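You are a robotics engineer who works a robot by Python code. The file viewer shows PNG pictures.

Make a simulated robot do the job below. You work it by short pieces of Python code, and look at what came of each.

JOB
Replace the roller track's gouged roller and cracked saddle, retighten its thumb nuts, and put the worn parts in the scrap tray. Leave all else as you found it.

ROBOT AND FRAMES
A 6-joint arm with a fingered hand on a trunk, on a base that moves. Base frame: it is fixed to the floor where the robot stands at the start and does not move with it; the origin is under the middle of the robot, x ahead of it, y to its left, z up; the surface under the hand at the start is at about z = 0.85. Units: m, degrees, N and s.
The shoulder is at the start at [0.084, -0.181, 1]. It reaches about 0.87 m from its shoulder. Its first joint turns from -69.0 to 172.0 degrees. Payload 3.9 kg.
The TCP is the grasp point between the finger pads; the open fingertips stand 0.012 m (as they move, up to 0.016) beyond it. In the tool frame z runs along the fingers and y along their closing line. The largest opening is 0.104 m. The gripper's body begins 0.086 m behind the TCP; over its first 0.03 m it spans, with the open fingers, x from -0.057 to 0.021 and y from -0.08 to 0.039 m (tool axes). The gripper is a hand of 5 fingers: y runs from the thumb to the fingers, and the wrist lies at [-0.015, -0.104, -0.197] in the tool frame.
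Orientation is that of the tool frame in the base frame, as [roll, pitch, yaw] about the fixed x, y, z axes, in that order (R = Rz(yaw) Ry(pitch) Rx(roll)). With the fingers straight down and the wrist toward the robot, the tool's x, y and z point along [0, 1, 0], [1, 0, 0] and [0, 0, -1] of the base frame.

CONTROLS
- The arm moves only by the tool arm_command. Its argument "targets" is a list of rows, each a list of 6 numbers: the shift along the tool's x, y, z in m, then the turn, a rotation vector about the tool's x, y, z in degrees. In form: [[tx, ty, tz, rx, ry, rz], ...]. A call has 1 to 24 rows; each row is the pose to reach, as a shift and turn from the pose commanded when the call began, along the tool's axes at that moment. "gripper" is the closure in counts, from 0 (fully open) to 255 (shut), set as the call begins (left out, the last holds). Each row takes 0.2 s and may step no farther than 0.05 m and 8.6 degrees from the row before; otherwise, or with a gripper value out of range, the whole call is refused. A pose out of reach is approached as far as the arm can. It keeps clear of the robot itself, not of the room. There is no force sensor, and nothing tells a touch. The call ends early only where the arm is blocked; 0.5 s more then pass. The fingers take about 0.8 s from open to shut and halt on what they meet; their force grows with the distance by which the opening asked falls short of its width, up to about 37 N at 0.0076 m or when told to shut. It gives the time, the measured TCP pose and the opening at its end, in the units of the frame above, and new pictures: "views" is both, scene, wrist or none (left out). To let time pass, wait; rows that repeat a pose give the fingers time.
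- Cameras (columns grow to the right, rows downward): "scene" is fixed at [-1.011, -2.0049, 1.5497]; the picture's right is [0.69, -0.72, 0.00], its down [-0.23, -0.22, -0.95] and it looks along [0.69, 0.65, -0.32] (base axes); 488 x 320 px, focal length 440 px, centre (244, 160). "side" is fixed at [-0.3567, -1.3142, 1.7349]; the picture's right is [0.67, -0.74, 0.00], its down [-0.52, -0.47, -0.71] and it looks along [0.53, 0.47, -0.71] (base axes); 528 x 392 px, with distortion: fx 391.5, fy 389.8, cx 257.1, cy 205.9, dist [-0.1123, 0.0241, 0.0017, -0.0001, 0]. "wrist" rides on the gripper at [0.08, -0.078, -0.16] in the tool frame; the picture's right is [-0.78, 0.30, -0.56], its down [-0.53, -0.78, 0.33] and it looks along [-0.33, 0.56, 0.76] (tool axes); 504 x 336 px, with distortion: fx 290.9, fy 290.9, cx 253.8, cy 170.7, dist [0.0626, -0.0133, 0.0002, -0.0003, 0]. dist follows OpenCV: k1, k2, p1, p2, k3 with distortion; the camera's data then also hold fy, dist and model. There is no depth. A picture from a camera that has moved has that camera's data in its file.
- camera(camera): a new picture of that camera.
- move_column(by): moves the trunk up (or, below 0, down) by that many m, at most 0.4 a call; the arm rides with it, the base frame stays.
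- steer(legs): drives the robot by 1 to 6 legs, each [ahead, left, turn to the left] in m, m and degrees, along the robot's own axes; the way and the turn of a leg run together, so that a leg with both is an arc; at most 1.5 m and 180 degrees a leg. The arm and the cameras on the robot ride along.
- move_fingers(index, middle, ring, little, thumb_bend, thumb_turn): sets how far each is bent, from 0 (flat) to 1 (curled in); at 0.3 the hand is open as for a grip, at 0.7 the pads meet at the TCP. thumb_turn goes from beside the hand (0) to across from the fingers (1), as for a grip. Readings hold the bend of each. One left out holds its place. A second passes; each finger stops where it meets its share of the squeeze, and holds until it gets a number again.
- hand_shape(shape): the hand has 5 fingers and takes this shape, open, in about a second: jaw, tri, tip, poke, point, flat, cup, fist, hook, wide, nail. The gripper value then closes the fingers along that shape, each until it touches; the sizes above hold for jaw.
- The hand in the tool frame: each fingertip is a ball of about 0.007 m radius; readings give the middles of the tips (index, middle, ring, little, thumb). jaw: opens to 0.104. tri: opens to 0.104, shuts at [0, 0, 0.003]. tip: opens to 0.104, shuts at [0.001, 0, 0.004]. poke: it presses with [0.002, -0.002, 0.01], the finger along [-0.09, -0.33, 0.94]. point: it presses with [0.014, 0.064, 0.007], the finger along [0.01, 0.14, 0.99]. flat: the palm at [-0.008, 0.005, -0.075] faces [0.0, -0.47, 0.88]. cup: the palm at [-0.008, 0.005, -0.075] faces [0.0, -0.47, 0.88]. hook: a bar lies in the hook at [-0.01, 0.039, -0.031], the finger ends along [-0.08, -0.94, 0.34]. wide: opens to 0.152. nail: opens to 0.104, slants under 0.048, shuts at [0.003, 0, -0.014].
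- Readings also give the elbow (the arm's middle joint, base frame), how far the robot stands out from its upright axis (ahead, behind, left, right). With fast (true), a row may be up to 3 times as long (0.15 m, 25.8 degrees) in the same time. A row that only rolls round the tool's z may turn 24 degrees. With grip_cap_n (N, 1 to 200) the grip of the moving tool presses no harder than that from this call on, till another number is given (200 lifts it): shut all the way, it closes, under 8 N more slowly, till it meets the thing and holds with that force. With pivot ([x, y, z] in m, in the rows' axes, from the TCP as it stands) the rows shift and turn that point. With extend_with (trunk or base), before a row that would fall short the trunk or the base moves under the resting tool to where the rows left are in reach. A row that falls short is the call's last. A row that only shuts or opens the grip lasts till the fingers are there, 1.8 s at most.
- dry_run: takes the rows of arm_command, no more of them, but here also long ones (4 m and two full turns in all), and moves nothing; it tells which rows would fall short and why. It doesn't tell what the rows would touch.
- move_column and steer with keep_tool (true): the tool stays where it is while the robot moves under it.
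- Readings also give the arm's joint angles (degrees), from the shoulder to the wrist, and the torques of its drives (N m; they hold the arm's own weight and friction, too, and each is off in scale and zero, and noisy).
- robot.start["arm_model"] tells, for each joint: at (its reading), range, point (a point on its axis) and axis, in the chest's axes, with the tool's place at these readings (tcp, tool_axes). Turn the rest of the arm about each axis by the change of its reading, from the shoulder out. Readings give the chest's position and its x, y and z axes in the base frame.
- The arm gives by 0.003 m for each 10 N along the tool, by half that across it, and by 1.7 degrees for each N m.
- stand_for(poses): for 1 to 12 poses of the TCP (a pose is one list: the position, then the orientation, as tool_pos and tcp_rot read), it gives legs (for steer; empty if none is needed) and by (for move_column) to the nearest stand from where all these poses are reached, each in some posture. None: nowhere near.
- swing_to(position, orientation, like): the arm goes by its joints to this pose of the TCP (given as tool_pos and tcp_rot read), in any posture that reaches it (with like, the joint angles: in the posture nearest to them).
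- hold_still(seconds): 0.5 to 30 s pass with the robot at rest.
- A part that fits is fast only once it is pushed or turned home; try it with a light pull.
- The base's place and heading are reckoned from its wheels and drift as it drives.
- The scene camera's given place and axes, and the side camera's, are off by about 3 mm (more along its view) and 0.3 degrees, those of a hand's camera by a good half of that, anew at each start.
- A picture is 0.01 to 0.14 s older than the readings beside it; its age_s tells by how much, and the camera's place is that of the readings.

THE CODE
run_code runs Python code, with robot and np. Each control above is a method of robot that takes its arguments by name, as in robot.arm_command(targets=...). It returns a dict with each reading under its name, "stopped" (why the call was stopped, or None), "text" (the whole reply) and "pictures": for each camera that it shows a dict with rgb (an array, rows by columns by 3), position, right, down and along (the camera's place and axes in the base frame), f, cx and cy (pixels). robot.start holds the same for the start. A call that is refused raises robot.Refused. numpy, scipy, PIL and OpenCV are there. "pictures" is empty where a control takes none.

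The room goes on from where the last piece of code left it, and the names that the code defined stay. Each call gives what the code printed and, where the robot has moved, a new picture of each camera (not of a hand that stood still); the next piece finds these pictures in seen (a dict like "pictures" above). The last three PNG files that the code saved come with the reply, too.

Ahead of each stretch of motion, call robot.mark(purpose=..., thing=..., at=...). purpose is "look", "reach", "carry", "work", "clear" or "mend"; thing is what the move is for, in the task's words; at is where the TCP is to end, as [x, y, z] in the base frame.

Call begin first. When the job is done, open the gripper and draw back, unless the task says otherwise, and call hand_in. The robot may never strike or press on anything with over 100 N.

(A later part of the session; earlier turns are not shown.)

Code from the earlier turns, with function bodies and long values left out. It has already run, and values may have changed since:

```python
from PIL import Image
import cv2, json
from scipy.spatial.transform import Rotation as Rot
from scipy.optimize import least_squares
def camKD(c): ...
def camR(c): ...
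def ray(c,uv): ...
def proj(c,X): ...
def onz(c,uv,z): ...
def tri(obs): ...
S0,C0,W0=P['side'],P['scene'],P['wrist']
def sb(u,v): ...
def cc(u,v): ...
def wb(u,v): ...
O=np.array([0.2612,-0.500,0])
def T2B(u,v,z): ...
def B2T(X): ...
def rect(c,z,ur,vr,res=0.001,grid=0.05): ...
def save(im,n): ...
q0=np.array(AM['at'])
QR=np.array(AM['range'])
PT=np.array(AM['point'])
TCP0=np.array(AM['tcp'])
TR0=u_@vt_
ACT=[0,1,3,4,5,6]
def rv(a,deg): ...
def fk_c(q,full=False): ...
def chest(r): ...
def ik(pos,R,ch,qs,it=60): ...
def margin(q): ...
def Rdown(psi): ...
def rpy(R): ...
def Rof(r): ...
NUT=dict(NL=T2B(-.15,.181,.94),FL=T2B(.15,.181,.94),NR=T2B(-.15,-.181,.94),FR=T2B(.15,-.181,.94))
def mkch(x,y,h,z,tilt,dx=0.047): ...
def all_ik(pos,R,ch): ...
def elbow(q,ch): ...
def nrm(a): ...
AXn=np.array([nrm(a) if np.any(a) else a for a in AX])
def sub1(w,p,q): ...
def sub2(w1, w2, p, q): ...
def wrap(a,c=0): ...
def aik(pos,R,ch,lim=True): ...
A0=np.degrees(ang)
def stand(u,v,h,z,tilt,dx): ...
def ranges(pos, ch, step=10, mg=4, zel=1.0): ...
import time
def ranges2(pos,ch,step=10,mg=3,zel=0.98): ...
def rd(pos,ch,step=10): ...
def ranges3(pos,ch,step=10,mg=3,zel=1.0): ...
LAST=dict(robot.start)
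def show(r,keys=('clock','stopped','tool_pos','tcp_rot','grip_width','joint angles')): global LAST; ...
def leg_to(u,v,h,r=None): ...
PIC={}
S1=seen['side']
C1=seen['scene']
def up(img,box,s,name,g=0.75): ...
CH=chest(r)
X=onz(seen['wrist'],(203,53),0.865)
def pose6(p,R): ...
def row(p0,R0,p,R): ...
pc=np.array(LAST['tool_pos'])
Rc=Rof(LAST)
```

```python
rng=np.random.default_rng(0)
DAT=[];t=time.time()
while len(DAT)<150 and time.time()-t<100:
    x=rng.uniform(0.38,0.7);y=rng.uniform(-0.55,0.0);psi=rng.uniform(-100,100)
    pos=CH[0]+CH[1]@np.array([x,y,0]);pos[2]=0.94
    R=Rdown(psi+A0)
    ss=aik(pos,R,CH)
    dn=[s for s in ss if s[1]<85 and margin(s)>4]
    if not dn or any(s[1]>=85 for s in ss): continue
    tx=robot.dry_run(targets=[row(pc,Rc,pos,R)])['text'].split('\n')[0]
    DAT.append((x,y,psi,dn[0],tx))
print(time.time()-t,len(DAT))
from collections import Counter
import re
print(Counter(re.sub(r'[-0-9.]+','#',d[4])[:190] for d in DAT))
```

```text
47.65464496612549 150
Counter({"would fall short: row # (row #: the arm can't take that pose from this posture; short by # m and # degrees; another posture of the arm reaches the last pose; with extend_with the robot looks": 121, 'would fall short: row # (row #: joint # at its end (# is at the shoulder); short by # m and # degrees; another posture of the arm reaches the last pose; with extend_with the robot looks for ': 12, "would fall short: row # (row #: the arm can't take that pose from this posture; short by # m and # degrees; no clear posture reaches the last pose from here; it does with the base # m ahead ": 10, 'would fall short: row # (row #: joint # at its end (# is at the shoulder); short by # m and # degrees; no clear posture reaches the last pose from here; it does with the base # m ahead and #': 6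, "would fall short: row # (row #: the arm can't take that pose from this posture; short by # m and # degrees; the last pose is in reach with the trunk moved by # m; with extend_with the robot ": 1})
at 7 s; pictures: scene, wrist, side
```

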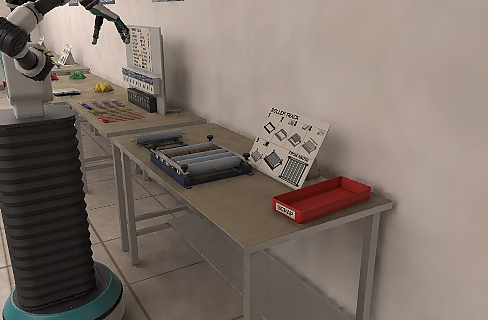

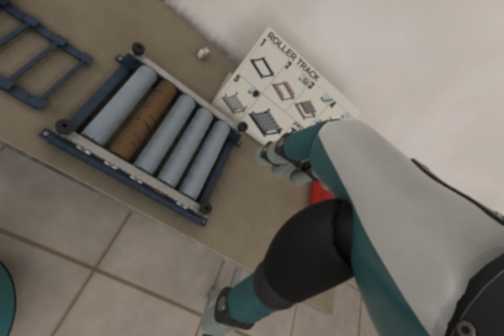

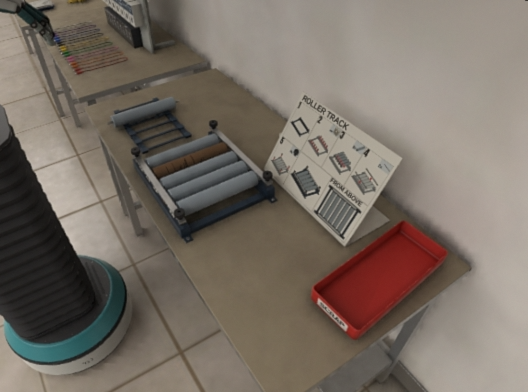

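```python
rows_=[]
for x,y,psi,q,tx in DAT:
    e=fk_c(q,True)[2][2]
    rows_.append((e[1],e[0],e[2],x,y,psi,'another posture' in tx,q))
rows_.sort(key=lambda r:-r[0])
for r in rows_:
    if r[0]>-0.27 or not r[6]: print('elb %.3f %.3f %.3f'%(r[1],r[0],r[2]),'tcp %.2f %.2f %4.0f'%r[3:6],'ok' if r[6] else 'BLOCKED',np.round(r[7][ACT]))
```

```text
elb 0.219 -0.072 -0.256 tcp 0.57 -0.08  -71 BLOCKED [ 30. -19.  79. -53. -96.  66.]
elb 0.293 -0.073 -0.185 tcp 0.63 -0.05  -75 BLOCKED [ 48. -19.  47. -49. -94.  83.]
elb 0.255 -0.076 -0.230 tcp 0.64 -0.04  -47 BLOCKED [ 38. -18.  66. -44. -82.  52.]
elb 0.169 -0.076 -0.287 tcp 0.54 -0.10  -57 BLOCKED [ 19. -18.  96. -48. -91.  48.]
elb 0.284 -0.078 -0.200 tcp 0.66 -0.03  -48 ok [ 45. -18.  53. -44. -80.  58.]
elb 0.272 -0.086 -0.217 tcp 0.62 -0.08  -72 ok [ 42. -16.  60. -49. -94.  74.]
elb 0.126 -0.090 -0.307 tcp 0.53 -0.06   -8 BLOCKED [ 10. -15. 109. -19. -82.   2.]
elb 0.207 -0.094 -0.273 tcp 0.57 -0.12  -63 BLOCKED [ 26. -15.  86. -47. -93.  56.]
elb 0.038 -0.098 -0.321 tcp 0.42 -0.15  -44 BLOCKED [ -5. -14. 128. -36. -90.  28.]
elb 0.243 -0.101 -0.250 tcp 0.63 -0.09  -48 ok [ 34. -14.  75. -40. -85.  48.]
elb 0.069 -0.104 -0.321 tcp 0.44 -0.02   34 BLOCKED [ -0. -13. 123.   9. -93. -35.]
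elb 0.253 -0.109 -0.243 tcp 0.60 -0.13  -78 ok [  36.  -12.   72.  -48. -100.   73.]
elb 0.317 -0.109 -0.167 tcp 0.67 -0.10  -64 ok [ 53. -12.  40. -43. -84.  74.]
elb 0.209 -0.111 -0.276 tcp 0.61 -0.01   15 BLOCKED [ 26. -12.  88.  -3. -78. -14.]
elb 0.111 -0.116 -0.317 tcp 0.51 -0.05   12 BLOCKED [  7. -11. 115.  -2. -86. -15.]
elb 0.216 -0.118 -0.273 tcp 0.57 -0.15  -71 ok [ 28. -11.  86. -45. -98.  61.]
elb 0.129 -0.119 -0.313 tcp 0.50 -0.16  -54 ok [ 11. -10. 111. -39. -94.  41.]
elb 0.081 -0.121 -0.323 tcp 0.44 -0.18  -61 BLOCKED [  2. -10. 121. -42. -98.  44.]
elb 0.041 -0.125 -0.327 tcp 0.44 -0.08    8 BLOCKED [ -5.  -9. 129.  -2. -88. -13.]
elb 0.233 -0.127 -0.263 tcp 0.59 -0.16  -67 ok [ 31.  -9.  81. -42. -95.  59.]
elb 0.243 -0.133 -0.257 tcp 0.65 -0.10  -22 ok [ 33.  -8.  78. -21. -77.  22.]
elb 0.147 -0.137 -0.310 tcp 0.55 -0.09   -3 BLOCKED [ 14.  -7. 107.  -8. -84.  -0.]
elb 0.050 -0.139 -0.328 tcp 0.44 -0.08   13 BLOCKED [ -3.  -7. 128.   3. -89. -15.]
elb 0.188 -0.152 -0.295 tcp 0.54 -0.01   55 ok [ 21.  -5.  97.  25. -95. -47.]
elb 0.106 -0.154 -0.323 tcp 0.44 -0.02   60 ok [   6.   -4.  118.   28. -103.  -49.]
elb 0.208 -0.156 -0.284 tcp 0.51 -0.00   85 ok [  25.   -4.   91.   35. -108.  -70.]
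elb 0.126 -0.158 -0.319 tcp 0.43 -0.02   78 ok [  10.   -4.  113.   35. -111.  -61.]
elb 0.174 -0.172 -0.302 tcp 0.52 -0.23  -75 ok [  19.   -1.  101.  -38. -106.   60.]
elb 0.279 -0.174 -0.229 tcp 0.63 -0.23  -74 ok [ 41.  -1.  66. -36. -94.  67.]
elb 0.281 -0.174 -0.226 tcp 0.70 -0.12   -3 ok [ 42.  -1.  65.  -3. -69.   3.]
elb 0.321 -0.174 -0.174 tcp 0.69 -0.04   50 ok [ 53.  -1.  44.  28. -73. -52.]
elb 0.143 -0.178 -0.314 tcp 0.49 -0.05   50 ok [ 13.  -0. 110.  28. -97. -41.]
elb 0.122 -0.182 -0.320 tcp 0.52 -0.12    0 BLOCKED [  9.   1. 115.   1. -87.  -0.]
elb 0.224 -0.195 -0.274 tcp 0.61 -0.09   36 ok [ 29.   3.  87.  24. -85. -32.]
elb 0.145 -0.196 -0.313 tcp 0.53 -0.10   21 ok [ 13.   3. 110.  15. -88. -16.]
elb 0.056 -0.197 -0.330 tcp 0.41 -0.23  -61 ok [  -2.    3.  129.  -30. -105.   48.]
elb 0.254 -0.198 -0.251 tcp 0.66 -0.20  -29 ok [ 35.   3.  76. -14. -78.  26.]
elb 0.250 -0.199 -0.255 tcp 0.63 -0.24  -56 ok [ 34.   3.  78. -26. -89.  49.]
elb 0.236 -0.200 -0.265 tcp 0.54 -0.06   87 ok [  31.    4.   83.   42. -108.  -73.]
elb 0.222 -0.200 -0.275 tcp 0.62 -0.21  -35 ok [ 28.   4.  87. -17. -84.  31.]
elb 0.270 -0.202 -0.236 tcp 0.66 -0.10   34 ok [ 39.   4.  70.  24. -78. -34.]
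elb 0.285 -0.202 -0.220 tcp 0.69 -0.23  -36 ok [ 43.   4.  63. -17. -75.  34.]
elb 0.130 -0.203 -0.317 tcp 0.51 -0.10   25 ok [ 11.   4. 113.  19. -89. -19.]
elb 0.241 -0.211 -0.260 tcp 0.64 -0.24  -42 ok [ 32.   6.  81. -18. -84.  37.]
elb 0.320 -0.213 -0.173 tcp 0.61 -0.10   96 ok [  53.    6.   44.   41. -102.  -94.]
elb 0.156 -0.213 -0.307 tcp 0.53 -0.10   36 ok [ 16.   6. 107.  27. -90. -28.]
elb 0.220 -0.217 -0.274 tcp 0.58 -0.28  -67 ok [ 28.   7.  88. -27. -98.  56.]
elb 0.172 -0.219 -0.300 tcp 0.57 -0.15    9 ok [ 19.   7. 102.  12. -84.  -6.]
elb 0.052 -0.220 -0.328 tcp 0.40 -0.25  -62 ok [  -3.    7.  130.  -26. -107.   51.]
elb 0.262 -0.227 -0.240 tcp 0.65 -0.13   38 ok [ 37.   8.  72.  31. -81. -39.]
elb 0.255 -0.229 -0.245 tcp 0.64 -0.29  -54 ok [ 36.   9.  75. -20. -86.  47.]
elb 0.254 -0.230 -0.246 tcp 0.61 -0.12   60 ok [ 36.   9.  75.  40. -92. -56.]
elb 0.225 -0.234 -0.268 tcp 0.55 -0.32  -92 ok [  29.   10.   86.  -31. -110.   75.]
elb 0.211 -0.236 -0.277 tcp 0.61 -0.26  -38 ok [ 27.  10.  90. -12. -86.  33.]
elb 0.296 -0.237 -0.200 tcp 0.69 -0.17   30 ok [ 47.  10.  55.  29. -72. -37.]
elb 0.312 -0.239 -0.178 tcp 0.68 -0.34  -67 ok [ 51.  10.  47. -25. -79.  60.]
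elb 0.251 -0.241 -0.246 tcp 0.66 -0.27  -31 ok [ 35.  11.  76.  -7. -78.  27.]
elb 0.108 -0.243 -0.317 tcp 0.49 -0.24  -36 BLOCKED [  7.  11. 118. -10. -95.  33.]
elb 0.190 -0.249 -0.286 tcp 0.59 -0.17   17 ok [ 22.  12.  96.  22. -83. -14.]
elb 0.082 -0.251 -0.320 tcp 0.47 -0.15   14 ok [  2.  13. 124.  19. -89.  -4.]
elb 0.242 -0.251 -0.251 tcp 0.60 -0.34  -73 ok [ 33.  13.  78. -23. -96.  61.]
elb 0.227 -0.252 -0.263 tcp 0.64 -0.23   -5 ok [ 30.  13.  84.  10. -77.   3.]
elb 0.173 -0.254 -0.293 tcp 0.55 -0.29  -55 ok [ 19.  13. 101. -17. -97.  48.]
elb 0.074 -0.254 -0.320 tcp 0.41 -0.09   57 ok [  1.  13. 126.  43. -98. -38.]
elb 0.132 -0.262 -0.306 tcp 0.50 -0.29  -57 ok [  12.   14.  112.  -16. -102.   50.]
elb 0.209 -0.267 -0.270 tcp 0.61 -0.19   22 ok [ 27.  15.  89.  29. -81. -21.]
elb 0.278 -0.270 -0.211 tcp 0.67 -0.36  -52 ok [ 43.  16.  61. -13. -78.  43.]
elb 0.037 -0.285 -0.313 tcp 0.38 -0.28  -63 BLOCKED [  -6.   19.  133.  -16. -111.   60.]
at 7 s; pictures: none, as the robot has not moved
```

```python
robot.mark(purpose='reach',thing='near left thumb nut',at=list(NUT['NL']))
r=robot.steer(legs=[leg_to(-0.632,0.40,0)]);show(r);CH=chest(r);print(B2T(CH[0]),r['robot x, y, heading'])
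r=robot.hand_shape(shape='tri');show(r);print(r['fingertips'],r['bend'])
hv=NUT['NL']+[0,0,0.10];Rh=Rdown(-20+A0)
qs=[s for s in aik(hv,Rh,CH) if s[1]<85 and s[5]<0];print(qs,[fk_c(s,True)[2][2] for s in qs])
```

```text
clock 8.8 | stopped None | tool_pos [-0.0916, -0.366, 1.4415] | tcp_rot [-180.0, -0.2, 75.2] | grip_width 0.1037 | joint angles [51.8, 119.0, 0.0, 130.0, 121.8, -83.9, 34.5]
[-0.6615  0.393   1.3504] [-0.2479, 0.0401, -14.6]
clock 9.7 | stopped None | tool_pos [-0.0928, -0.3671, 1.4411] | tcp_rot [-180.0, -0.3, 75.2] | grip_width 0.102 | joint angles [51.7, 119.4, 0.0, 130.1, 122.0, -83.6, 34.4]
[[0.0076, 0.0576, 0.0041], [-0.0085, 0.0587, 0.0043], [-0.0253, -0.0077, -0.0523], [-0.0366, -0.009, -0.0555], [0.0007, -0.0591, 0.0023]] [0.31, 0.3, 0.93, 0.92, 0.3, 0.97]
[array([  16.8423,   14.3189,    0.    ,  126.272 ,    1.7939, -108.324 ,   21.3857])] [array([ 0.1605, -0.2607, -0.2964])]
at 10 s; pictures: scene, wrist, side
```

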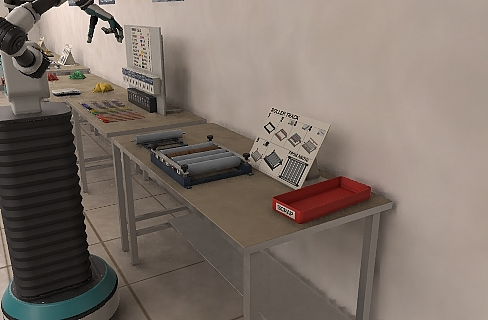

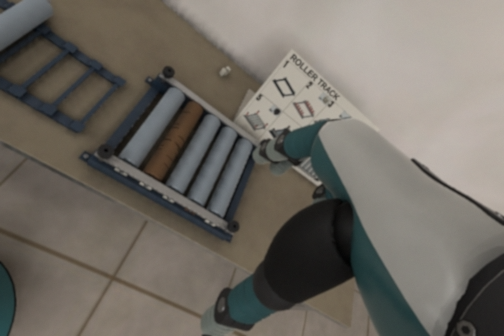

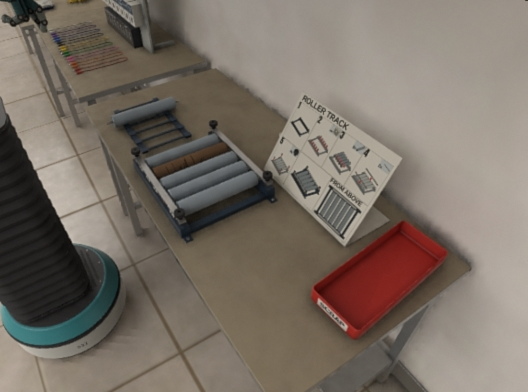

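```python
PIC['w3']=seen['wrist'];RD={'w3':LAST}
qa=np.array(LAST['joint angles']);qb=qs[0]
for s in np.linspace(0,1,7):
    p,R,pts,_=fk_c(qa+(qb-qa)*s,True);print(B2T(CH[0]+CH[1]@p),B2T(CH[0]+CH[1]@pts[2]))
try:
    r=robot.swing_to(position=list(hv),orientation=list(rpy(Rh)),like=list(qb));show(r);print(r['text'])
except robot.Refused as e: print('refused',e)
```

```text
[-0.3766  0.042   1.4445] [-0.7305 -0.073   1.4758]
[-0.306   0.0166  1.4115] [-0.6495 -0.1084  1.4207]
[-0.2411  0.0072  1.3658] [-0.5775 -0.1138  1.3463]
[-0.1914  0.0111  1.3075] [-0.5232 -0.0887  1.2613]
[-0.164   0.0261  1.2385] [-0.4922 -0.0355  1.1766]
[-0.1637  0.0522  1.1633] [-0.4854  0.041   1.1039]
[-0.1926  0.0908  1.0899] [-0.4999  0.1336  1.0535]
refused it found no way there; nothing moved
at 10 s; pictures: scene, wrist, side
```

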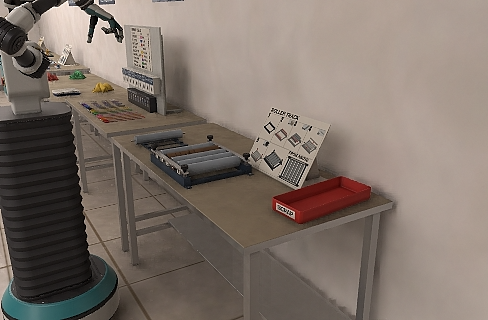

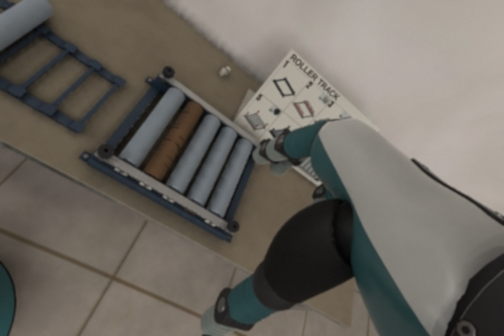

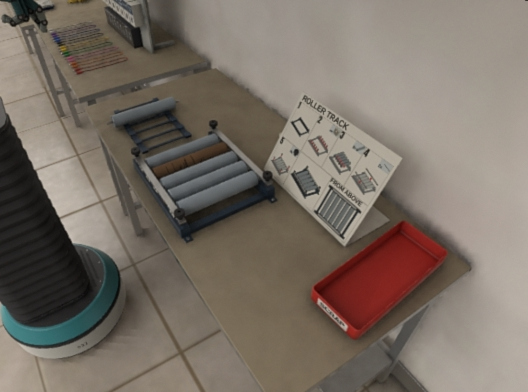

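```python
def brot(a,t):
    K=np.array([[0,-a[2],a[1]],[a[2],0,-a[0]],[-a[1],a[0],0]])
    return np.eye(3)+np.sin(t)[:,None,None]*K+(1-np.cos(t))[:,None,None]*(K@K)
def bfk(Q):
    n=len(Q);R=np.tile(np.eye(3),(n,1,1));t=np.zeros((n,3));pts=[];axs=[]
    for i in ACT:
        pts.append(R@PT[i]+t);axs.append(R@AXn[i])
        Ri=brot(AXn[i],np.radians(Q[:,i]-q0[i]));ti=PT[i]-Ri@PT[i]
        t=np.einsum('nij,nj->ni',R,ti)+t;R=R@Ri
    return R@TCP0+t,R@TR0,np.stack(pts,1),np.stack(axs,1)
def bik(Pc,Rc,Q,it=40):
    Q=np.array(Q,float).copy()
    for k in range(it):
        p,Rr,pts,axs=bfk(Q)
        e=np.c_[Pc-p,0.3*Rot.from_matrix(Rc@Rr.transpose(0,2,1)).as_rotvec()]
        if np.abs(e).max()<1e-5:break
        J=np.concatenate([np.cross(axs,p[:,None]-pts),0.3*axs],2).transpose(0,2,1)
        dq=np.degrees(np.einsum('nji,nj->ni',J,np.linalg.solve(J@J.transpose(0,2,1)+2e-5*np.eye(6),e[...,None])[...,0]))
        m=np.abs(dq).max(1,keepdims=True);dq*=np.minimum(1,15/np.maximum(m,1e-9))
        Q[:,ACT]+=dq
    return Q,np.linalg.norm(e,axis=1),pts
def bmargin(Q): return np.minimum(Q[:,ACT]-QR[ACT,0],QR[ACT,1]-Q[:,ACT]).min(1)
def solve_all(pos,R,ch,n=60):
    Q=rng.uniform(QR[:,0],QR[:,1],(n,7))
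    Q,e,pts=bik(np.tile(ch[1].T@(pos-ch[0]),(n,1)),np.tile(ch[1].T@R,(n,1,1)),Q,60)
    Q=wrap(Q,QR.mean(1));out=[]
    for q,ee,pt in zip(Q,e,pts):
        if ee<1e-3 and margin(q)>0 and not any(np.abs(q-o[0]).max()<1 for o in out): out.append((q,pt[2]))
    return out
for psi in range(-120,151,30):
    print(psi,[(np.round(q[ACT]).astype(int).tolist(),np.round(e,2).tolist()) for q,e in solve_all(NUT['NL'],Rdown(psi+A0),CH)])
```

```text
-120 []
-90 [([24, -16, 76, -52, -101, 87], [0.2, -0.09, -0.28]), ([23, -4, 95, 136, 112, -108], [0.19, -0.16, -0.29])]
-60 [([15, 1, 105, 149, 98, -130], [0.15, -0.18, -0.31]), ([16, -16, 90, -48, -86, 57], [0.15, -0.09, -0.3])]
-30 [([11, -12, 101, -29, -78, 26], [0.13, -0.11, -0.31])]
0 [([9, -2, 107, -2, -79, -1], [0.12, -0.16, -0.32])]
30 [([13, 27, 92, -135, 72, 150], [0.13, -0.33, -0.28]), ([12, 9, 106, 26, -84, -24], [0.13, -0.23, -0.31])]
60 [([20, 26, 77, -122, 83, 115], [0.17, -0.32, -0.27]), ([19, 15, 98, 46, -94, -50], [0.17, -0.26, -0.29])]
90 [([29, 13, 83, 52, -109, -77], [0.22, -0.26, -0.27]), ([31, 22, 62, -124, 100, 85], [0.22, -0.3, -0.25])]
120 [([41, 18, 47, -137, 114, 55], [0.27, -0.28, -0.21])]
150 []
at 10 s; pictures: none, as the robot has not moved
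```

```python
chq=(CH[0],CH[1])
out=[]
for x,y,psi,q,tx in DAT:
    pos=CH[0]+CH[1]@np.array([x,y,0]);pos[2]=0.94
    ss=solve_all(pos,Rdown(psi+A0),CH,24)
    if not ss: out.append((9,x,y,psi,'another posture' in tx,[]));continue
    ss.sort(key=lambda s:s[1][1])
    out.append((ss[0][1][1],x,y,psi,'another posture' in tx,[(np.round(s[1],3).tolist(),int(s[0][4]),int(s[0][5])) for s in ss]))
out.sort(key=lambda r:-r[0])
for r in out:
    if r[0]>-0.2 or not r[4]: print('%.2f %.2f %4.0f'%r[1:4],'ok' if r[4] else 'BLOCKED',r[5])
hv=NUT['NL']+[0,0,0.10]
for psi in (-20,0,20,40): print(psi,[(np.round(q[ACT]).astype(int).tolist(),np.round(e,2).tolist()) for q,e in solve_all(hv,Rdown(psi+A0),CH)])
```

```text
0.44 -0.08    8 BLOCKED []
0.51 -0.05   12 BLOCKED []
0.44 -0.08   13 BLOCKED []
0.68 -0.44    2 ok []
0.61 -0.01   15 BLOCKED []
0.44 -0.02   34 BLOCKED []
0.55 -0.09   -3 BLOCKED []
0.67 -0.46  -70 ok []
0.53 -0.06   -8 BLOCKED []
0.52 -0.12    0 BLOCKED [([0.128, -0.068, -0.299], -18, -75)]
0.57 -0.08  -71 BLOCKED [([0.219, -0.069, -0.255], 126, 97)]
0.63 -0.05  -75 BLOCKED [([0.294, -0.072, -0.184], 130, 93)]
0.54 -0.10  -57 BLOCKED [([0.17, -0.076, -0.286], 131, 91)]
0.64 -0.04  -47 BLOCKED [([0.257, -0.078, -0.229], 136, 81)]
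0.66 -0.03  -48 ok [([0.286, -0.08, -0.198], 136, 79)]
0.62 -0.08  -72 ok [([0.273, -0.086, -0.216], 131, 94)]
0.57 -0.12  -63 BLOCKED [([0.209, -0.095, -0.272], 133, 93)]
0.47 -0.15   14 ok [([0.092, -0.105, -0.318], -2, -82)]
0.63 -0.09  -48 ok [([0.246, -0.106, -0.249], 140, 83), ([0.243, -0.052, -0.229], -51, -74)]
0.60 -0.13  -78 ok [([0.255, -0.109, -0.242], 132, 99), ([0.254, -0.062, -0.223], -53, -91)]
0.67 -0.10  -64 ok [([0.32, -0.112, -0.163], 137, 82), ([0.326, -0.069, -0.127], -48, -72)]
0.70 -0.12   -3 ok [([0.284, -0.113, -0.213], -15, -57)]
0.42 -0.15  -44 BLOCKED [([0.043, -0.115, -0.325], 146, 89)]
0.57 -0.15  -71 ok [([0.218, -0.12, -0.272], 135, 98), ([0.218, -0.063, -0.254], -53, -88)]
0.57 -0.15    9 ok [([0.179, -0.121, -0.294], -4, -75)]
0.49 -0.24  -36 BLOCKED [([0.118, -0.123, -0.316], -29, -80)]
0.62 -0.21  -35 ok [([0.229, -0.127, -0.266], -30, -72)]
0.50 -0.16  -54 ok [([0.132, -0.128, -0.314], 142, 93)]
0.44 -0.18  -61 BLOCKED [([0.084, -0.129, -0.324], 139, 98)]
0.59 -0.16  -67 ok [([0.235, -0.131, -0.263], 138, 94), ([0.235, -0.073, -0.246], -51, -85)]
0.38 -0.28  -63 BLOCKED [([0.047, -0.131, -0.327], -40, -90)]
0.66 -0.20  -29 ok [([0.261, -0.133, -0.242], -27, -66)]
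0.65 -0.10  -22 ok [([0.249, -0.145, -0.254], 160, 72), ([0.244, -0.073, -0.238], -35, -64)]
0.50 -0.29  -57 ok [([0.144, -0.158, -0.313], -33, -86)]
0.61 -0.26  -38 ok [([0.222, -0.159, -0.275], -26, -73)]
0.51 -0.00   85 ok [([0.216, -0.164, -0.279], -145, 95), ([0.205, -0.077, -0.268], 20, -104)]
0.54 -0.01   55 ok [([0.196, -0.164, -0.291], -152, 82), ([0.186, -0.065, -0.274], 9, -89)]
0.55 -0.29  -55 ok [([0.185, -0.166, -0.297], -32, -83)]
0.43 -0.02   78 ok [([0.135, -0.17, -0.317], -145, 97)]
0.44 -0.02   60 ok [([0.116, -0.171, -0.322], -149, 90)]
0.66 -0.27  -31 ok [([0.263, -0.173, -0.244], -21, -66)]
0.64 -0.23   -5 ok [([0.238, -0.175, -0.265], -3, -67)]
0.55 -0.30  -43 ok [([0.17, -0.18, -0.304], -24, -80)]
0.69 -0.04   50 ok [([0.333, -0.18, -0.154], -146, 56), ([0.321, -0.121, -0.164], 20, -64)]
0.63 -0.23  -74 ok [([0.281, -0.18, -0.226], 144, 92), ([0.285, -0.122, -0.215], -43, -83)]
0.52 -0.23  -75 ok [([0.177, -0.18, -0.301], 143, 104), ([0.18, -0.098, -0.289], -49, -93)]
0.49 -0.05   50 ok [([0.152, -0.191, -0.311], -150, 84), ([0.145, -0.07, -0.294], 8, -92)]
-20 [([19, -11, 113, -23, -95, 11], [0.17, -0.12, -0.3])]
0 [([18, -3, 116, -3, -98, -1], [0.17, -0.16, -0.3]), ([18, 27, 112, -155, 91, -170], [0.16, -0.33, -0.27])]
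20 [([19, 6, 117, 18, -99, -11], [0.17, -0.22, -0.3]), ([19, 31, 105, -139, 85, 171], [0.16, -0.35, -0.26])]
40 [([22, 31, 96, -126, 86, 148], [0.17, -0.35, -0.25]), ([21, 14, 114, 37, -101, -23], [0.18, -0.26, -0.29])]
at 10 s; pictures: none, as the robot has not moved
```

```python
def clear_el(e):
    lim=np.interp(e[...,0],[0.16,0.22,0.28,0.34],[-0.138,-0.118,-0.09,-0.05])
    return e[...,1]<lim
def track(Pc,psis,Q0,z=None):
    Q=Q0.copy();OK=[]
    for psi in psis:
        Rc=np.tile(Rdown(psi),(len(Pc),1,1))
        Qn,e,pts=bik(Pc,Rc,Q,14)
        ok=(e<1e-3)&(bmargin(Qn)>2)&clear_el(pts[:,2])&(Qn[:,3]>27)&(Qn[:,1]<85)
        Q=np.where((e<1e-3)[:,None],Qn,Q);OK.append(ok)
    return np.array(OK).T
def wsmap(zt,branch):
    xs=np.arange(0.40,0.76,0.03);ys=np.arange(0.0,-0.66,-0.05)
    Pc=np.array([[x,y,zt-1.351] for x in xs for y in ys])
    if branch==0: c=0;Q0=np.array([20,10,0,95,10,-80,0.])
    else: c=50;Q0=np.array([20,35,0,85,-120,80,110.])
    Q0,_,_=bik(Pc,np.tile(Rdown(c),(len(Pc),1,1)),np.tile(Q0,(len(Pc),1)),40)
    a=track(Pc,range(c,200,5),Q0);b=track(Pc,range(c-5,-150,-5),Q0)
    ok=np.c_[b[:,::-1],a];ps=np.r_[np.arange(c-5,-150,-5)[::-1],np.arange(c,200,5)]
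    print('     '+''.join('%9.2f'%y for y in ys))
    for i in range(len(xs)-1,-1,-1):
        s=''
        for j in range(len(ys)):
            o=ok[i*len(ys)+j];best=(0,0);st=None
            for p,k in zip(np.r_[ps,999],np.r_[o,False]):
                if k and st is None:st=p
                if k:en=p
                if not k and st is not None:
                    if en-st>best[1]-best[0]:best=(st,en)
                    st=None
            s+='%9s'%('%d:%d'%best if best[1]>best[0] else '-')
        print('%.2f '%xs[i]+s)
wsmap(0.94,0);wsmap(0.94,1)
```

```text
0.00    -0.05    -0.10    -0.15    -0.20    -0.25    -0.30    -0.35    -0.40    -0.45    -0.50    -0.55    -0.60    -0.65
0.73         -        -    -5:15   -15:20   -20:15    -20:5        -        -        -        -        -        -        -        -
0.70     25:40    10:45   -35:45   -45:45   -50:40   -50:35   -50:25   -45:10  -30:-10        -        -        -        -        -
0.67     40:60    25:65     5:65   -60:65   -65:60   -70:50   -70:45   -65:35   -60:20    -50:0        -        -        -        -
0.64     55:80    40:80    20:80    -5:80   -85:75   -85:70   -85:60   -85:50   -80:35   -75:20    -60:0        -        -        -
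0.61     70:95    50:95   30:100     5:95   -30:90  -105:85  -105:75  -100:65  -100:50   -90:35   -80:20   -65:-5        -        -
0.58    85:110   60:115   40:115   15:115  -15:110 -120:100  -120:90  -120:80  -115:65  -110:50  -100:30   -85:15        -        -
0.55   105:130   75:135   45:115   20:110   -5:105  -50:110 -140:110  -140:95  -130:80  -125:65  -115:45  -105:25    -90:5        -
0.52         -   90:105   55:100    25:95    -5:95  -35:100 -115:100 -125:100 -145:100  -140:75  -130:55  -120:35  -105:15   -85:-5
0.49         -        -    60:90    25:90     0:95   -35:95  -110:95  -115:95 -120:100  -135:95  -145:70  -135:50  -120:25   -100:5
0.46         -        -    65:85    30:90     0:95   -30:95  -105:95 -110:100  -110:95  -120:95  -135:85  -145:60  -135:35  -115:15
0.43         -        -    70:85    30:85     5:95   -30:95 -105:100 -105:100 -105:100  -110:95  -120:95  -145:75  -145:45  -130:25
0.40         -        -    75:80    35:85     5:95  -25:100 -105:105 -100:105 -100:105  -105:10 -115:-15 -130:-25  -145:55  -140:30
          0.00    -0.05    -0.10    -0.15    -0.20    -0.25    -0.30    -0.35    -0.40    -0.45    -0.50    -0.55    -0.60    -0.65
0.73         -        -        -        -        -        -        -        -        -        -        -        -        -        -
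0.70         -        -        -    15:35        -        -        -        -        -        -        -        -        -        -
0.67     35:50    30:55    25:55    15:50    10:45     5:40        -        -        -        -        -        -        -        -
0.64     40:70    30:70    25:70    15:65     5:65     5:55     0:45        -        -        -  -20:-15        -        -        -
0.61     40:85    30:85    25:85    15:85    10:80     5:70     5:60     0:50        -        -        -        -        -        -
0.58    45:100   35:105   25:105   15:100    10:95    10:90     5:75     5:65     0:50        -        -        -        -        -
0.55    45:120   35:125   25:125   15:125   15:120   10:110    10:95     5:80     0:65    -5:45        -        -        -        -
0.52    45:145   35:135   25:125   15:120   15:120   15:120   10:120   10:100     5:80     0:60   -10:40        -        -        -
0.49    45:125   35:120   20:115   20:115   20:110   15:110   15:110   10:115    5:100     0:75    -5:55        -        -  -30:-15
0.46    50:115   35:110   20:110   20:110   20:110   20:110   15:110   15:110   10:110     5:95    -5:65   -10:40   -20:20        -
0.43    55:110   35:105   20:105   20:105   25:110   25:110   20:110   15:110   10:110    5:110     0:80   -10:55   -15:30    -25:5
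0.40    60:105   35:105   20:105   25:105   25:110   25:110   25:110   20:110   15:110    5:110    0:105   -10:65   -15:40   -25:15
at 10 s; pictures: none, as the robot has not moved
```

```python
def stand_from(pt,xy,h):
    # base (u,v) such that track point pt lies at chest-frame xy, heading h
    d=rv([0,0,1],h)@np.array([xy[0]-0.031,xy[1],0]);return pt[0]-d[0],pt[1]-d[1],h
sA=stand_from((-0.15,0.181),(0.595,-0.25),26);print(sA)
robot.mark(purpose='reach',thing='near left thumb nut',at=list(NUT['NL']))
r=robot.steer(legs=[leg_to(*sA)]);show(r);CH=chest(r);print(B2T(CH[0]),r['robot x, y, heading'])
def inch(p): return CH[1].T@(np.array(p)-CH[0])
print(inch(NUT['NL']),inch(NUT['NR']))
hv=NUT['NL']+[0,0,0.11];Rh=Rdown(10+A0)
sol=[s for s in solve_all(hv,Rh,CH) if s[0][1]<85 and s[0][5]<0];print(sol)
qb=sol[0][0]
try:
    r=robot.swing_to(position=list(hv),orientation=list(rpy(Rh)),like=list(qb));show(r);print(r['text'])
except robot.Refused as e: print('refused',e)
```

```text
(np.float64(-0.7665126288099995), np.float64(0.15845718478575213), 26)
clock 13.0 | stopped None | tool_pos [-0.1224, -0.4476, 1.4424] | tcp_rot [179.9, -0.3, 100.7] | grip_width 0.102 | joint angles [51.8, 119.4, 0.0, 130.1, 122.1, -83.5, 34.4]
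[-0.7937  0.1504  1.3507] [-0.4388, -0.14, 10.6]
[ 0.5937 -0.2511 -0.4103] [ 0.4379 -0.5778 -0.4088]
[(array([ 30.7885,  -0.5414,   0.    ,  95.6964,  -9.7941, -90.571 ,  12.2613]), array([ 0.2341, -0.1757, -0.2674]))]
clock 19.6 | stopped None | tool_pos [0.1627, -0.2872, 1.051] | tcp_rot [-179.8, 0.0, 85.1] | grip_width 0.102 | joint angles [30.5, -0.5, 0.0, 96.9, -9.9, -91.3, 12.1]
clock: 19.6
tool_pos: [0.1627, -0.2872, 1.051]
tcp_rot: [-179.8, 0.0, 85.1]
grip_width: 0.102
shape: tri
bend: [0.31, 0.3, 0.95, 0.96, 0.3, 0.97]
fingertips: [[0.0076, 0.0576, 0.0041], [-0.0085, 0.0587, 0.0043], [-0.0255, -0.0071, -0.0552], [-0.0361, -0.0074, -0.0617], [0.0011, -0.0603, 0.0019]]
joint angles: [30.5, -0.5, 0.0, 96.9, -9.9, -91.3, 12.1]
joint torques: [15.46, 0.07, -0.13, 5.98, -0.83, 0.6, -0.01]
elbow: [-0.2053, -0.2768, 1.0786]
trunk travel left (down, up): [-0.454, 0.003]
robot x, y, heading: [-0.4388, -0.14, 10.6]
stands out: [0.636, 0.313, 0.284, 0.321]
chest position: [-0.4656, -0.1471, 1.3499]
chest axes: [[0.983, 0.1838, -0.0013], [-0.1838, 0.983, 0.0021], [0.0017, -0.0018, 1.0]]
at 20 s; pictures: scene, wrist, side
```

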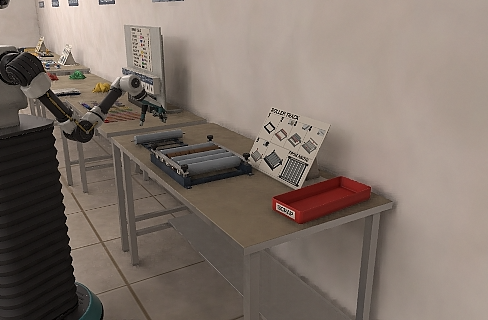

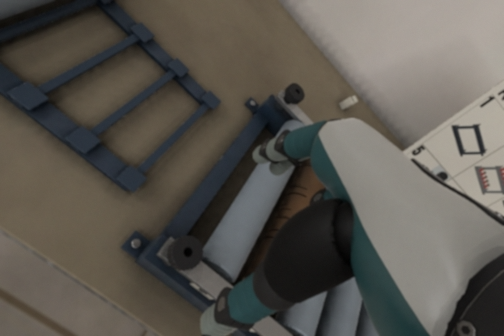

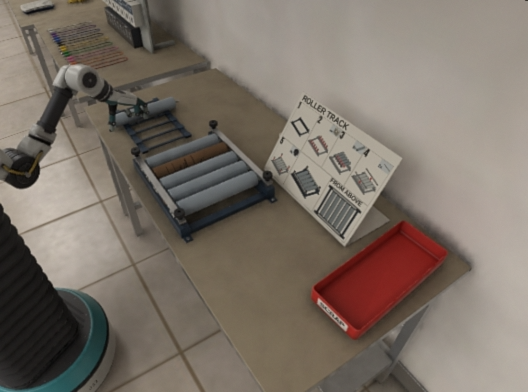

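```python
PIC['w4']=seen['wrist'];RD['w4']=LAST
def view(c,box,s,name,pts=None,lines=None,g=0.7,ticks=10):
    x0,y0,x1,y1=box
    im=np.array(Image.fromarray(c['rgb']).crop(box).resize(((x1-x0)*s,(y1-y0)*s),Image.BICUBIC))
    im=np.clip(255*(im/255.)**g,0,255).astype(np.uint8)
    f=lambda p:(int(round((p[0]+.5-x0)*s*16)),int(round((p[1]+.5-y0)*s*16)))
    if pts is not None:
        for p in proj(c,pts): cv2.circle(im,f(p),3*16,(255,0,0),-1,cv2.LINE_AA,4)
    if lines is not None:
        for L in lines:
            L=np.array(L,float)
            if ((L-c['position'])@np.array(c['along'])).min()<0.03: continue
            pp=proj(c,L)
            if np.abs(pp).max()>3000: continue
            cv2.polylines(im,[np.array([f(p) for p in pp])],False,(0,255,0),1,cv2.LINE_AA,4)
    if ticks:
        for x in range(-(-x0//ticks)*ticks,x1,ticks):
            q=int((x+.5-x0)*s);cv2.line(im,(q,0),(q,6),(255,255,0),1);cv2.putText(im,str(x),(q-12,18),0,0.35,(255,255,0),1)
        for y in range(-(-y0//ticks)*ticks,y1,ticks):
            q=int((y+.5-y0)*s);cv2.line(im,(0,q),(6,q),(255,255,0),1);cv2.putText(im,str(y),(8,q+4),0,0.35,(255,255,0),1)
    if name: save(im,name)
    return im
pp=[T2B(a,b,0.944) for a in (-.15,.15) for b in (-.181,.181)]
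view(PIC['w4'],(110,190,270,336),7,'a.png',pp)
view(PIC['w4'],(230,65,380,170),8,'b.png',pp)
print(PIC['w4']['position'],(PIC['w4']['position']-np.array(LAST['tool_pos']))@Rof(LAST),camR(PIC['w4'])@Rof(LAST))
```

```text
[ 0.0928 -0.2013  1.2096] [ 0.0796 -0.0775 -0.1583] [[-0.7754  0.2963 -0.5577]
 [-0.5363 -0.7753  0.3337]
 [-0.3335  0.5578  0.76  ]]
at 20 s; pictures: a.png, b.png
```

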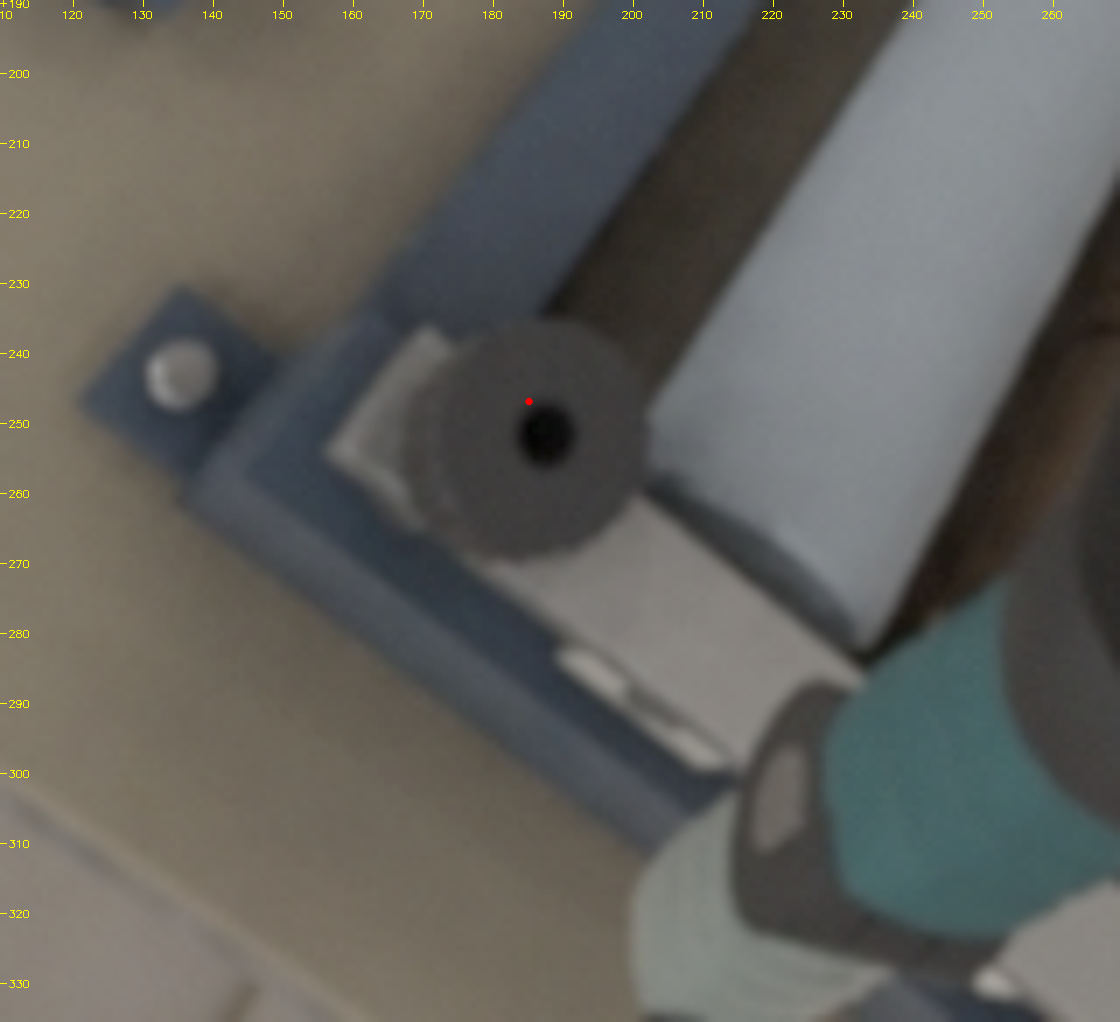

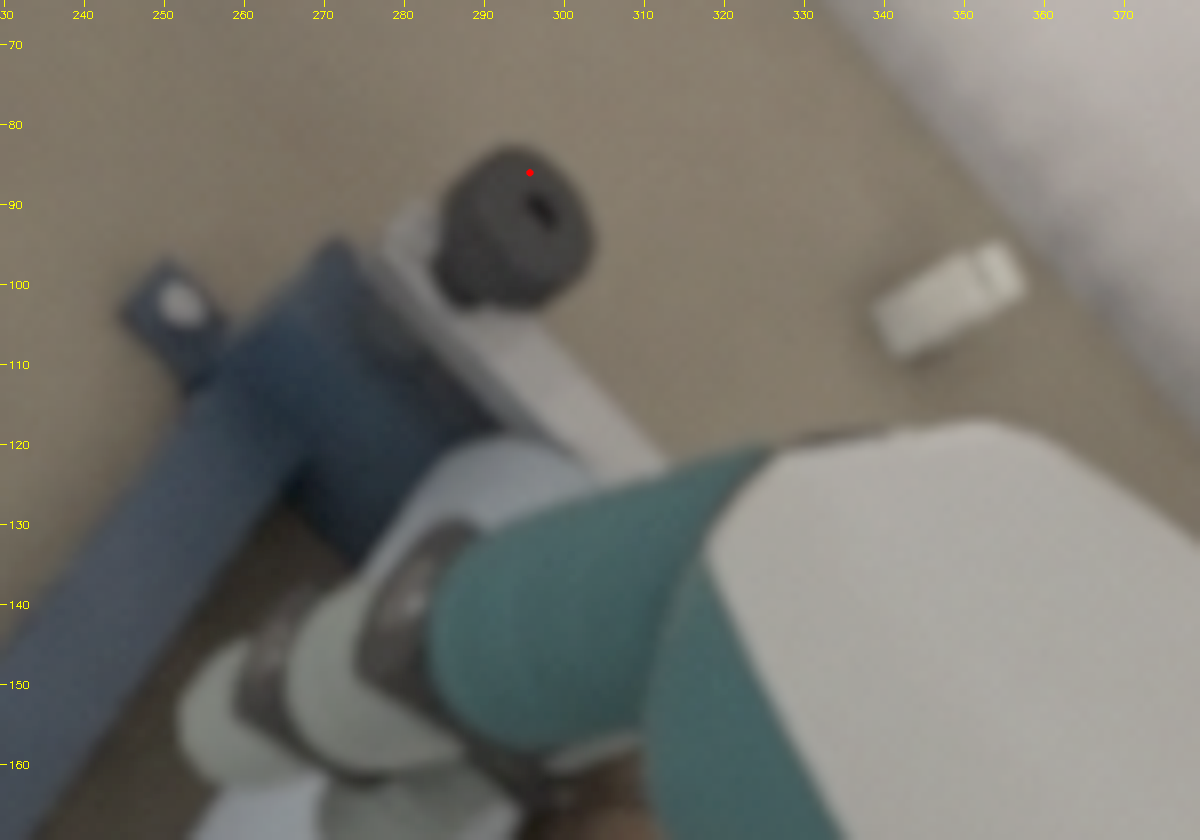

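```python
RD['w0']=robot.start
def blob(c,uv,rad,dark=True,it=3):
    g=c['rgb'].astype(float).mean(2);u,v=uv
    yy,xx=np.mgrid[:g.shape[0],:g.shape[1]]
    for k in range(it):
        d=np.hypot(xx-u,yy-v);m=d<=rad;ring=(d>rad*0.85)&(d<=rad*1.15)
        bg=np.median(g[ring]);w=(bg-g) if dark else (g-bg)
        pk=w[m].max();w=np.clip(w-0.3*pk,0,0.5*pk)*m
        u=(w*xx).sum()/w.sum();v=(w*yy).sum()/w.sum()
    return np.array([u,v])
GEO=dict(a=0.150,b=0.181,h=0.944,fa=0.150,fb=0.2135,fh=0.862)
def LM(g=None):
    g=g or GEO;d={}
    for n,su,sv in (('NL',-1,1),('FL',1,1),('NR',-1,-1),('FR',1,-1)):
        d['n'+n]=np.array([su*g['a'],sv*g['b'],g['h']]);d['f'+n]=np.array([su*g['fa'],sv*g['fb'],g['fh']])
    return d
def sheet(items,name,half=12,s=8,cols=6):
    tiles=[]
    for c,uv,lab in items:
        x0,y0=int(round(uv[0]))-half,int(round(uv[1]))-half
        im=view(c,(x0,y0,x0+2*half,y0+2*half),s,None,ticks=0)
        cv2.drawMarker(im,(int((uv[0]+.5-x0)*s),int((uv[1]+.5-y0)*s)),(255,0,0),cv2.MARKER_CROSS,7,1)
        cv2.putText(im,lab,(2,12),0,0.4,(255,255,0),1);cv2.putText(im,'%.1f %.1f'%tuple(uv),(2,2*half*s-4),0,0.4,(255,255,0),1);tiles.append(im)
    while len(tiles)%cols: tiles.append(np.zeros_like(tiles[0]))
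    save(np.vstack([np.hstack(tiles[i:i+cols]) for i in range(0,len(tiles),cols)]),name)
items=[]
for k in ('w0','w1','w2','w3','w4'):
    for n,X in LM().items():
        uv=proj(PIC[k],T2B(*X))[0]
        if 0<uv[0]<504 and 0<uv[1]<336: items.append((PIC[k],uv,k+n))
sheet(items,'a.png',cols=7)
for k in ('w0','w3','w4'):
    r=RD[k];ch=chest(r);p,R=fk_c(np.array(r['joint angles']))
    print(k,(PIC[k]['position']-np.array(r['tool_pos']))@Rof(r),Rot.from_matrix((camR(PIC[k])@Rof(r)).T).as_rotvec(degrees=True),ch[0]+ch[1]@p-np.array(r['tool_pos']))
```

```text
w0 [ 0.0791 -0.0761 -0.1616] [-38.5984  38.5524 143.6761] [0.0008 0.0047 0.0029]
w3 [ 0.0792 -0.0776 -0.1615] [-38.6988  38.6398 143.5571] [-0.0002  0.0029  0.0026]
w4 [ 0.0796 -0.0775 -0.1583] [-38.629   38.644  143.4977] [-0.0023  0.002   0.0008]
at 20 s; pictures: a.png
```

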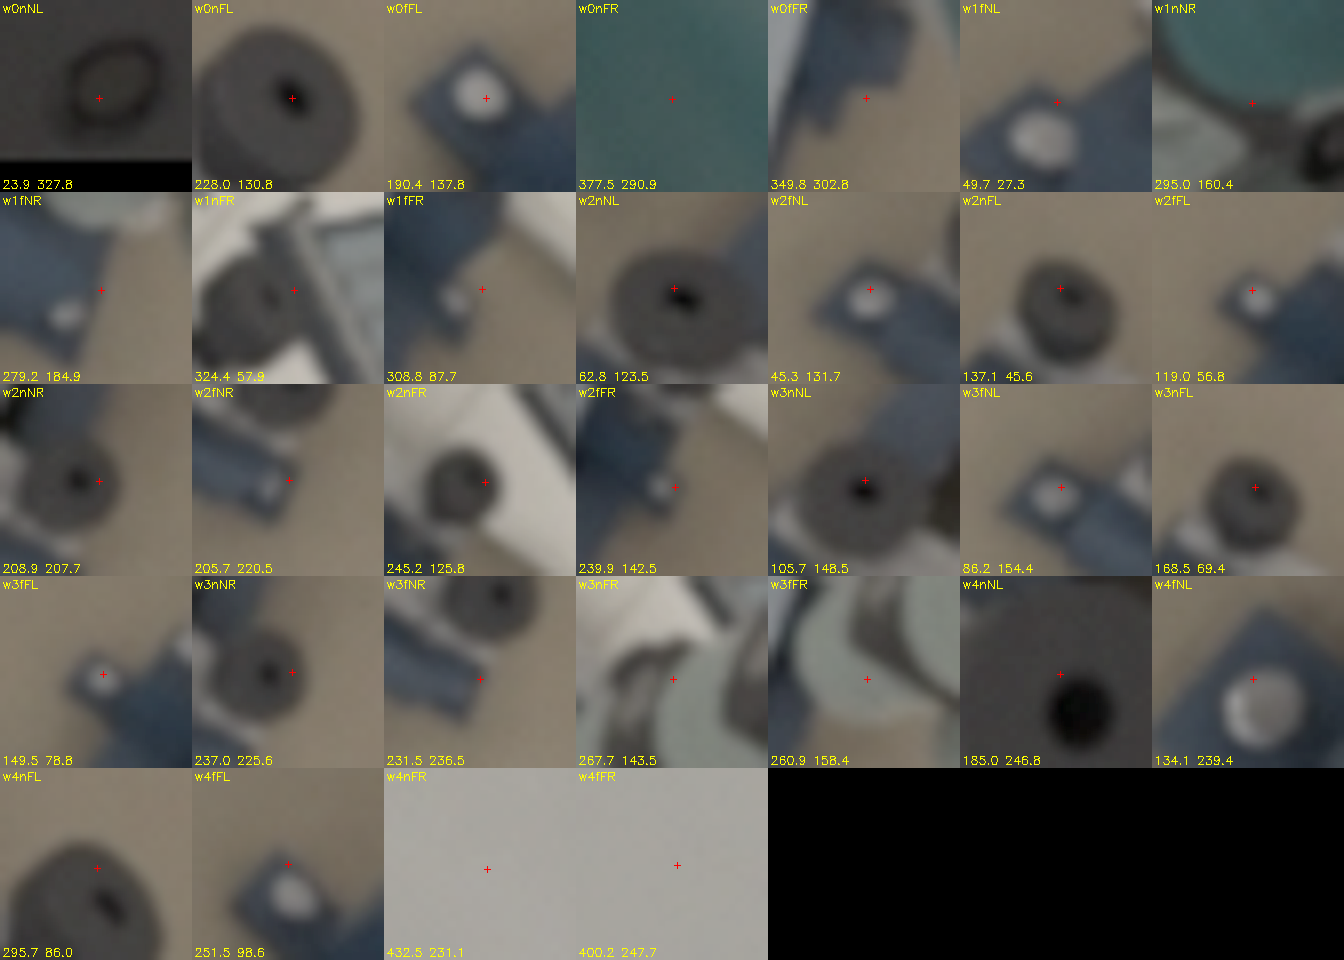

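```python
PIC['side']=S1;PIC['scene']=C1
OBS=[]
def addobs(k,n,uv,rad=None,sig=0.35):
    uv=np.array(uv,float)
    if rad: uv=blob(PIC[k],uv,rad,dark=n[0]=='n')
    OBS[:]=[o for o in OBS if not (o[0]==k and o[1]==n)]
    OBS.append((k,n,uv,sig));return uv
addobs('w0','nNL',(25.8,325.7),None,0.5);addobs('w0','nFL',(228,130.6),4);addobs('w0','fFL',(189.7,137.2),5)
addobs('w1','fNL',(48,32),5.5);addobs('w1','nFR',(321.3,58.8),2.5,0.6)
addobs('w2','nNL',(64,124.8),3.5);addobs('w2','fNL',(45.2,133),4);addobs('w2','nFL',(138.5,46.5),2.5,.5);addobs('w2','fFL',(119.5,57.8),3.2)
addobs('w2','nNR',(206.3,207.6),3);addobs('w2','nFR',(243,125.5),None,0.8)
addobs('w3','nNL',(105.5,149.8),3.5);addobs('w3','fNL',(85.3,155.5),3.8);addobs('w3','nFL',(169,70),2.5,.5);addobs('w3','fFL',(149.3,79.3),3.2);addobs('w3','nNR',(234,225.8),3)
addobs('w4','nNL',(187.5,251.6),7);addobs('w4','fNL',(135.4,243),7);addobs('w4','nFL',(297.2,90.7),4);addobs('w4','fFL',(252,102.5),4.5)
addobs('side','nFL',sb(680,225),None,0.8);addobs('side','nNR',sb(477,762),None,0.6);addobs('side','nFR',sb(1005,537),None,0.7);addobs('side','nNL',sb(212,388),None,0.8)
addobs('side','fNR',sb(527,920),None,0.5);addobs('side','fFR',sb(1038,688),None,0.5)
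addobs('scene','fNR',cc(352,553),None,0.6);addobs('scene','fFR',cc(722,473),None,0.6)
STAND=dict(w0=0,side=0,scene=0,w1=1,w2=1,w3=2,w4=3)
CAM_T=np.array([0.0796,-0.0775,-0.160])
def BA(verbose=True):
    global GEO,FIT
    keys=sorted({o[0] for o in OBS});st=sorted({STAND[k] for k in keys});gk=list(GEO)
    def unpack(x):
        g=dict(zip(gk,x[:len(gk)]));i=len(gk)
        he=x[i:i+6];i+=6
        S={s:x[i+3*j:i+3*j+3] for j,s in enumerate(st)};i+=3*len(st)
        Pn={k:x[i+6*j:i+6*j+6] for j,k in enumerate(keys)}
        return g,he,S,Pn
    def res(x):
        g,he,S,Pn=unpack(x);L=LM(g);r=[]
        for k in keys:
            c=corr(PIC[k],he if k[0]=='w' else np.zeros(6),Pn[k]);s=S[STAND[k]]
            oo=[o for o in OBS if o[0]==k]
            X=np.array([t2b(L[o[1]],s) for o in oo])
            r.append(((proj(c,X)-np.array([o[2] for o in oo]))/np.array([o[3] for o in oo])[:,None]).ravel())
        for k in keys: r.append(Pn[k]/(np.r_[[0.0007]*3,[0.1]*3] if k[0]=='w' else np.r_[[0.003]*3,[0.3]*3]))
        r.append(he/np.r_[[0.0015]*3,[0.18]*3])
        for s in st: r.append(S[s]/np.array([0.05,0.05,3]))
        return np.concatenate(r)
    x0=np.r_[[GEO[k] for k in gk],np.zeros(6+3*len(st)+6*len(keys))]
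    f=least_squares(res,x0,x_scale=np.where(np.abs(x0)>0,0.001,0.001),loss='soft_l1',f_scale=2.0)
    g,he,S,Pn=unpack(f.x);GEO=g;FIT=dict(he=he,S=S,P=Pn)
    sd=np.sqrt(np.diag(np.linalg.inv(f.jac.T@f.jac)));sg,she,sS,_=unpack(sd)
    if verbose:
        print({k:(round(float(v),4),round(float(sg[k]),4)) for k,v in g.items()});print('he',he,she)
        for s in st[-4:]: print('stand',s,S[s],sS[s])
        n=2*len(OBS);print('rms',np.sqrt(np.mean(f.fun[:n]**2)),'max',np.abs(f.fun[:n]).max())
def corr(c,he,pn=np.zeros(6)):
    Rw=camR(c);d=dict(c)
    d['position']=np.array(c['position'])+Rw.T@he[:3]+pn[:3]
    Rn=Rot.from_rotvec(he[3:],degrees=True).as_matrix()@Rw@Rot.from_rotvec(pn[3:],degrees=True).as_matrix()
    d['right'],d['down'],d['along']=Rn;return d
def t2b(X,s):
    X=np.array(X,float);return O+np.array([s[0],s[1],0])+X@rv([0,0,1],A0+s[2]).T
def b2t(X,s):
    return (np.array(X,float)-O-np.array([s[0],s[1],0]))@rv([0,0,1],A0+s[2])
BA()
```

```text
{'a': (0.1515, 0.0007), 'b': (0.1777, 0.0006), 'h': (0.9386, 0.0022), 'fa': (0.1526, 0.0007), 'fb': (0.2126, 0.0008), 'fh': (0.854, 0.0025)}
he [-0.     -0.0002 -0.0001  0.0872 -0.0136  0.0808] [0.0015 0.0015 0.0015 0.1458 0.1374 0.1568]
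stand 0 [ 0.0033  0.0021 -0.0123] [0.0021 0.0019 0.1922]
stand 1 [-0.0004  0.0005 -0.2135] [0.003  0.0024 0.2125]
stand 2 [-0.0017  0.0011 -0.2151] [0.0034 0.0029 0.2352]
stand 3 [-0.0012 -0.0038 -0.4088] [0.0023 0.002  0.2158]
rms 0.4536627148243545 max 1.8390710094540657
at 20 s; pictures: none, as the robot has not moved
```

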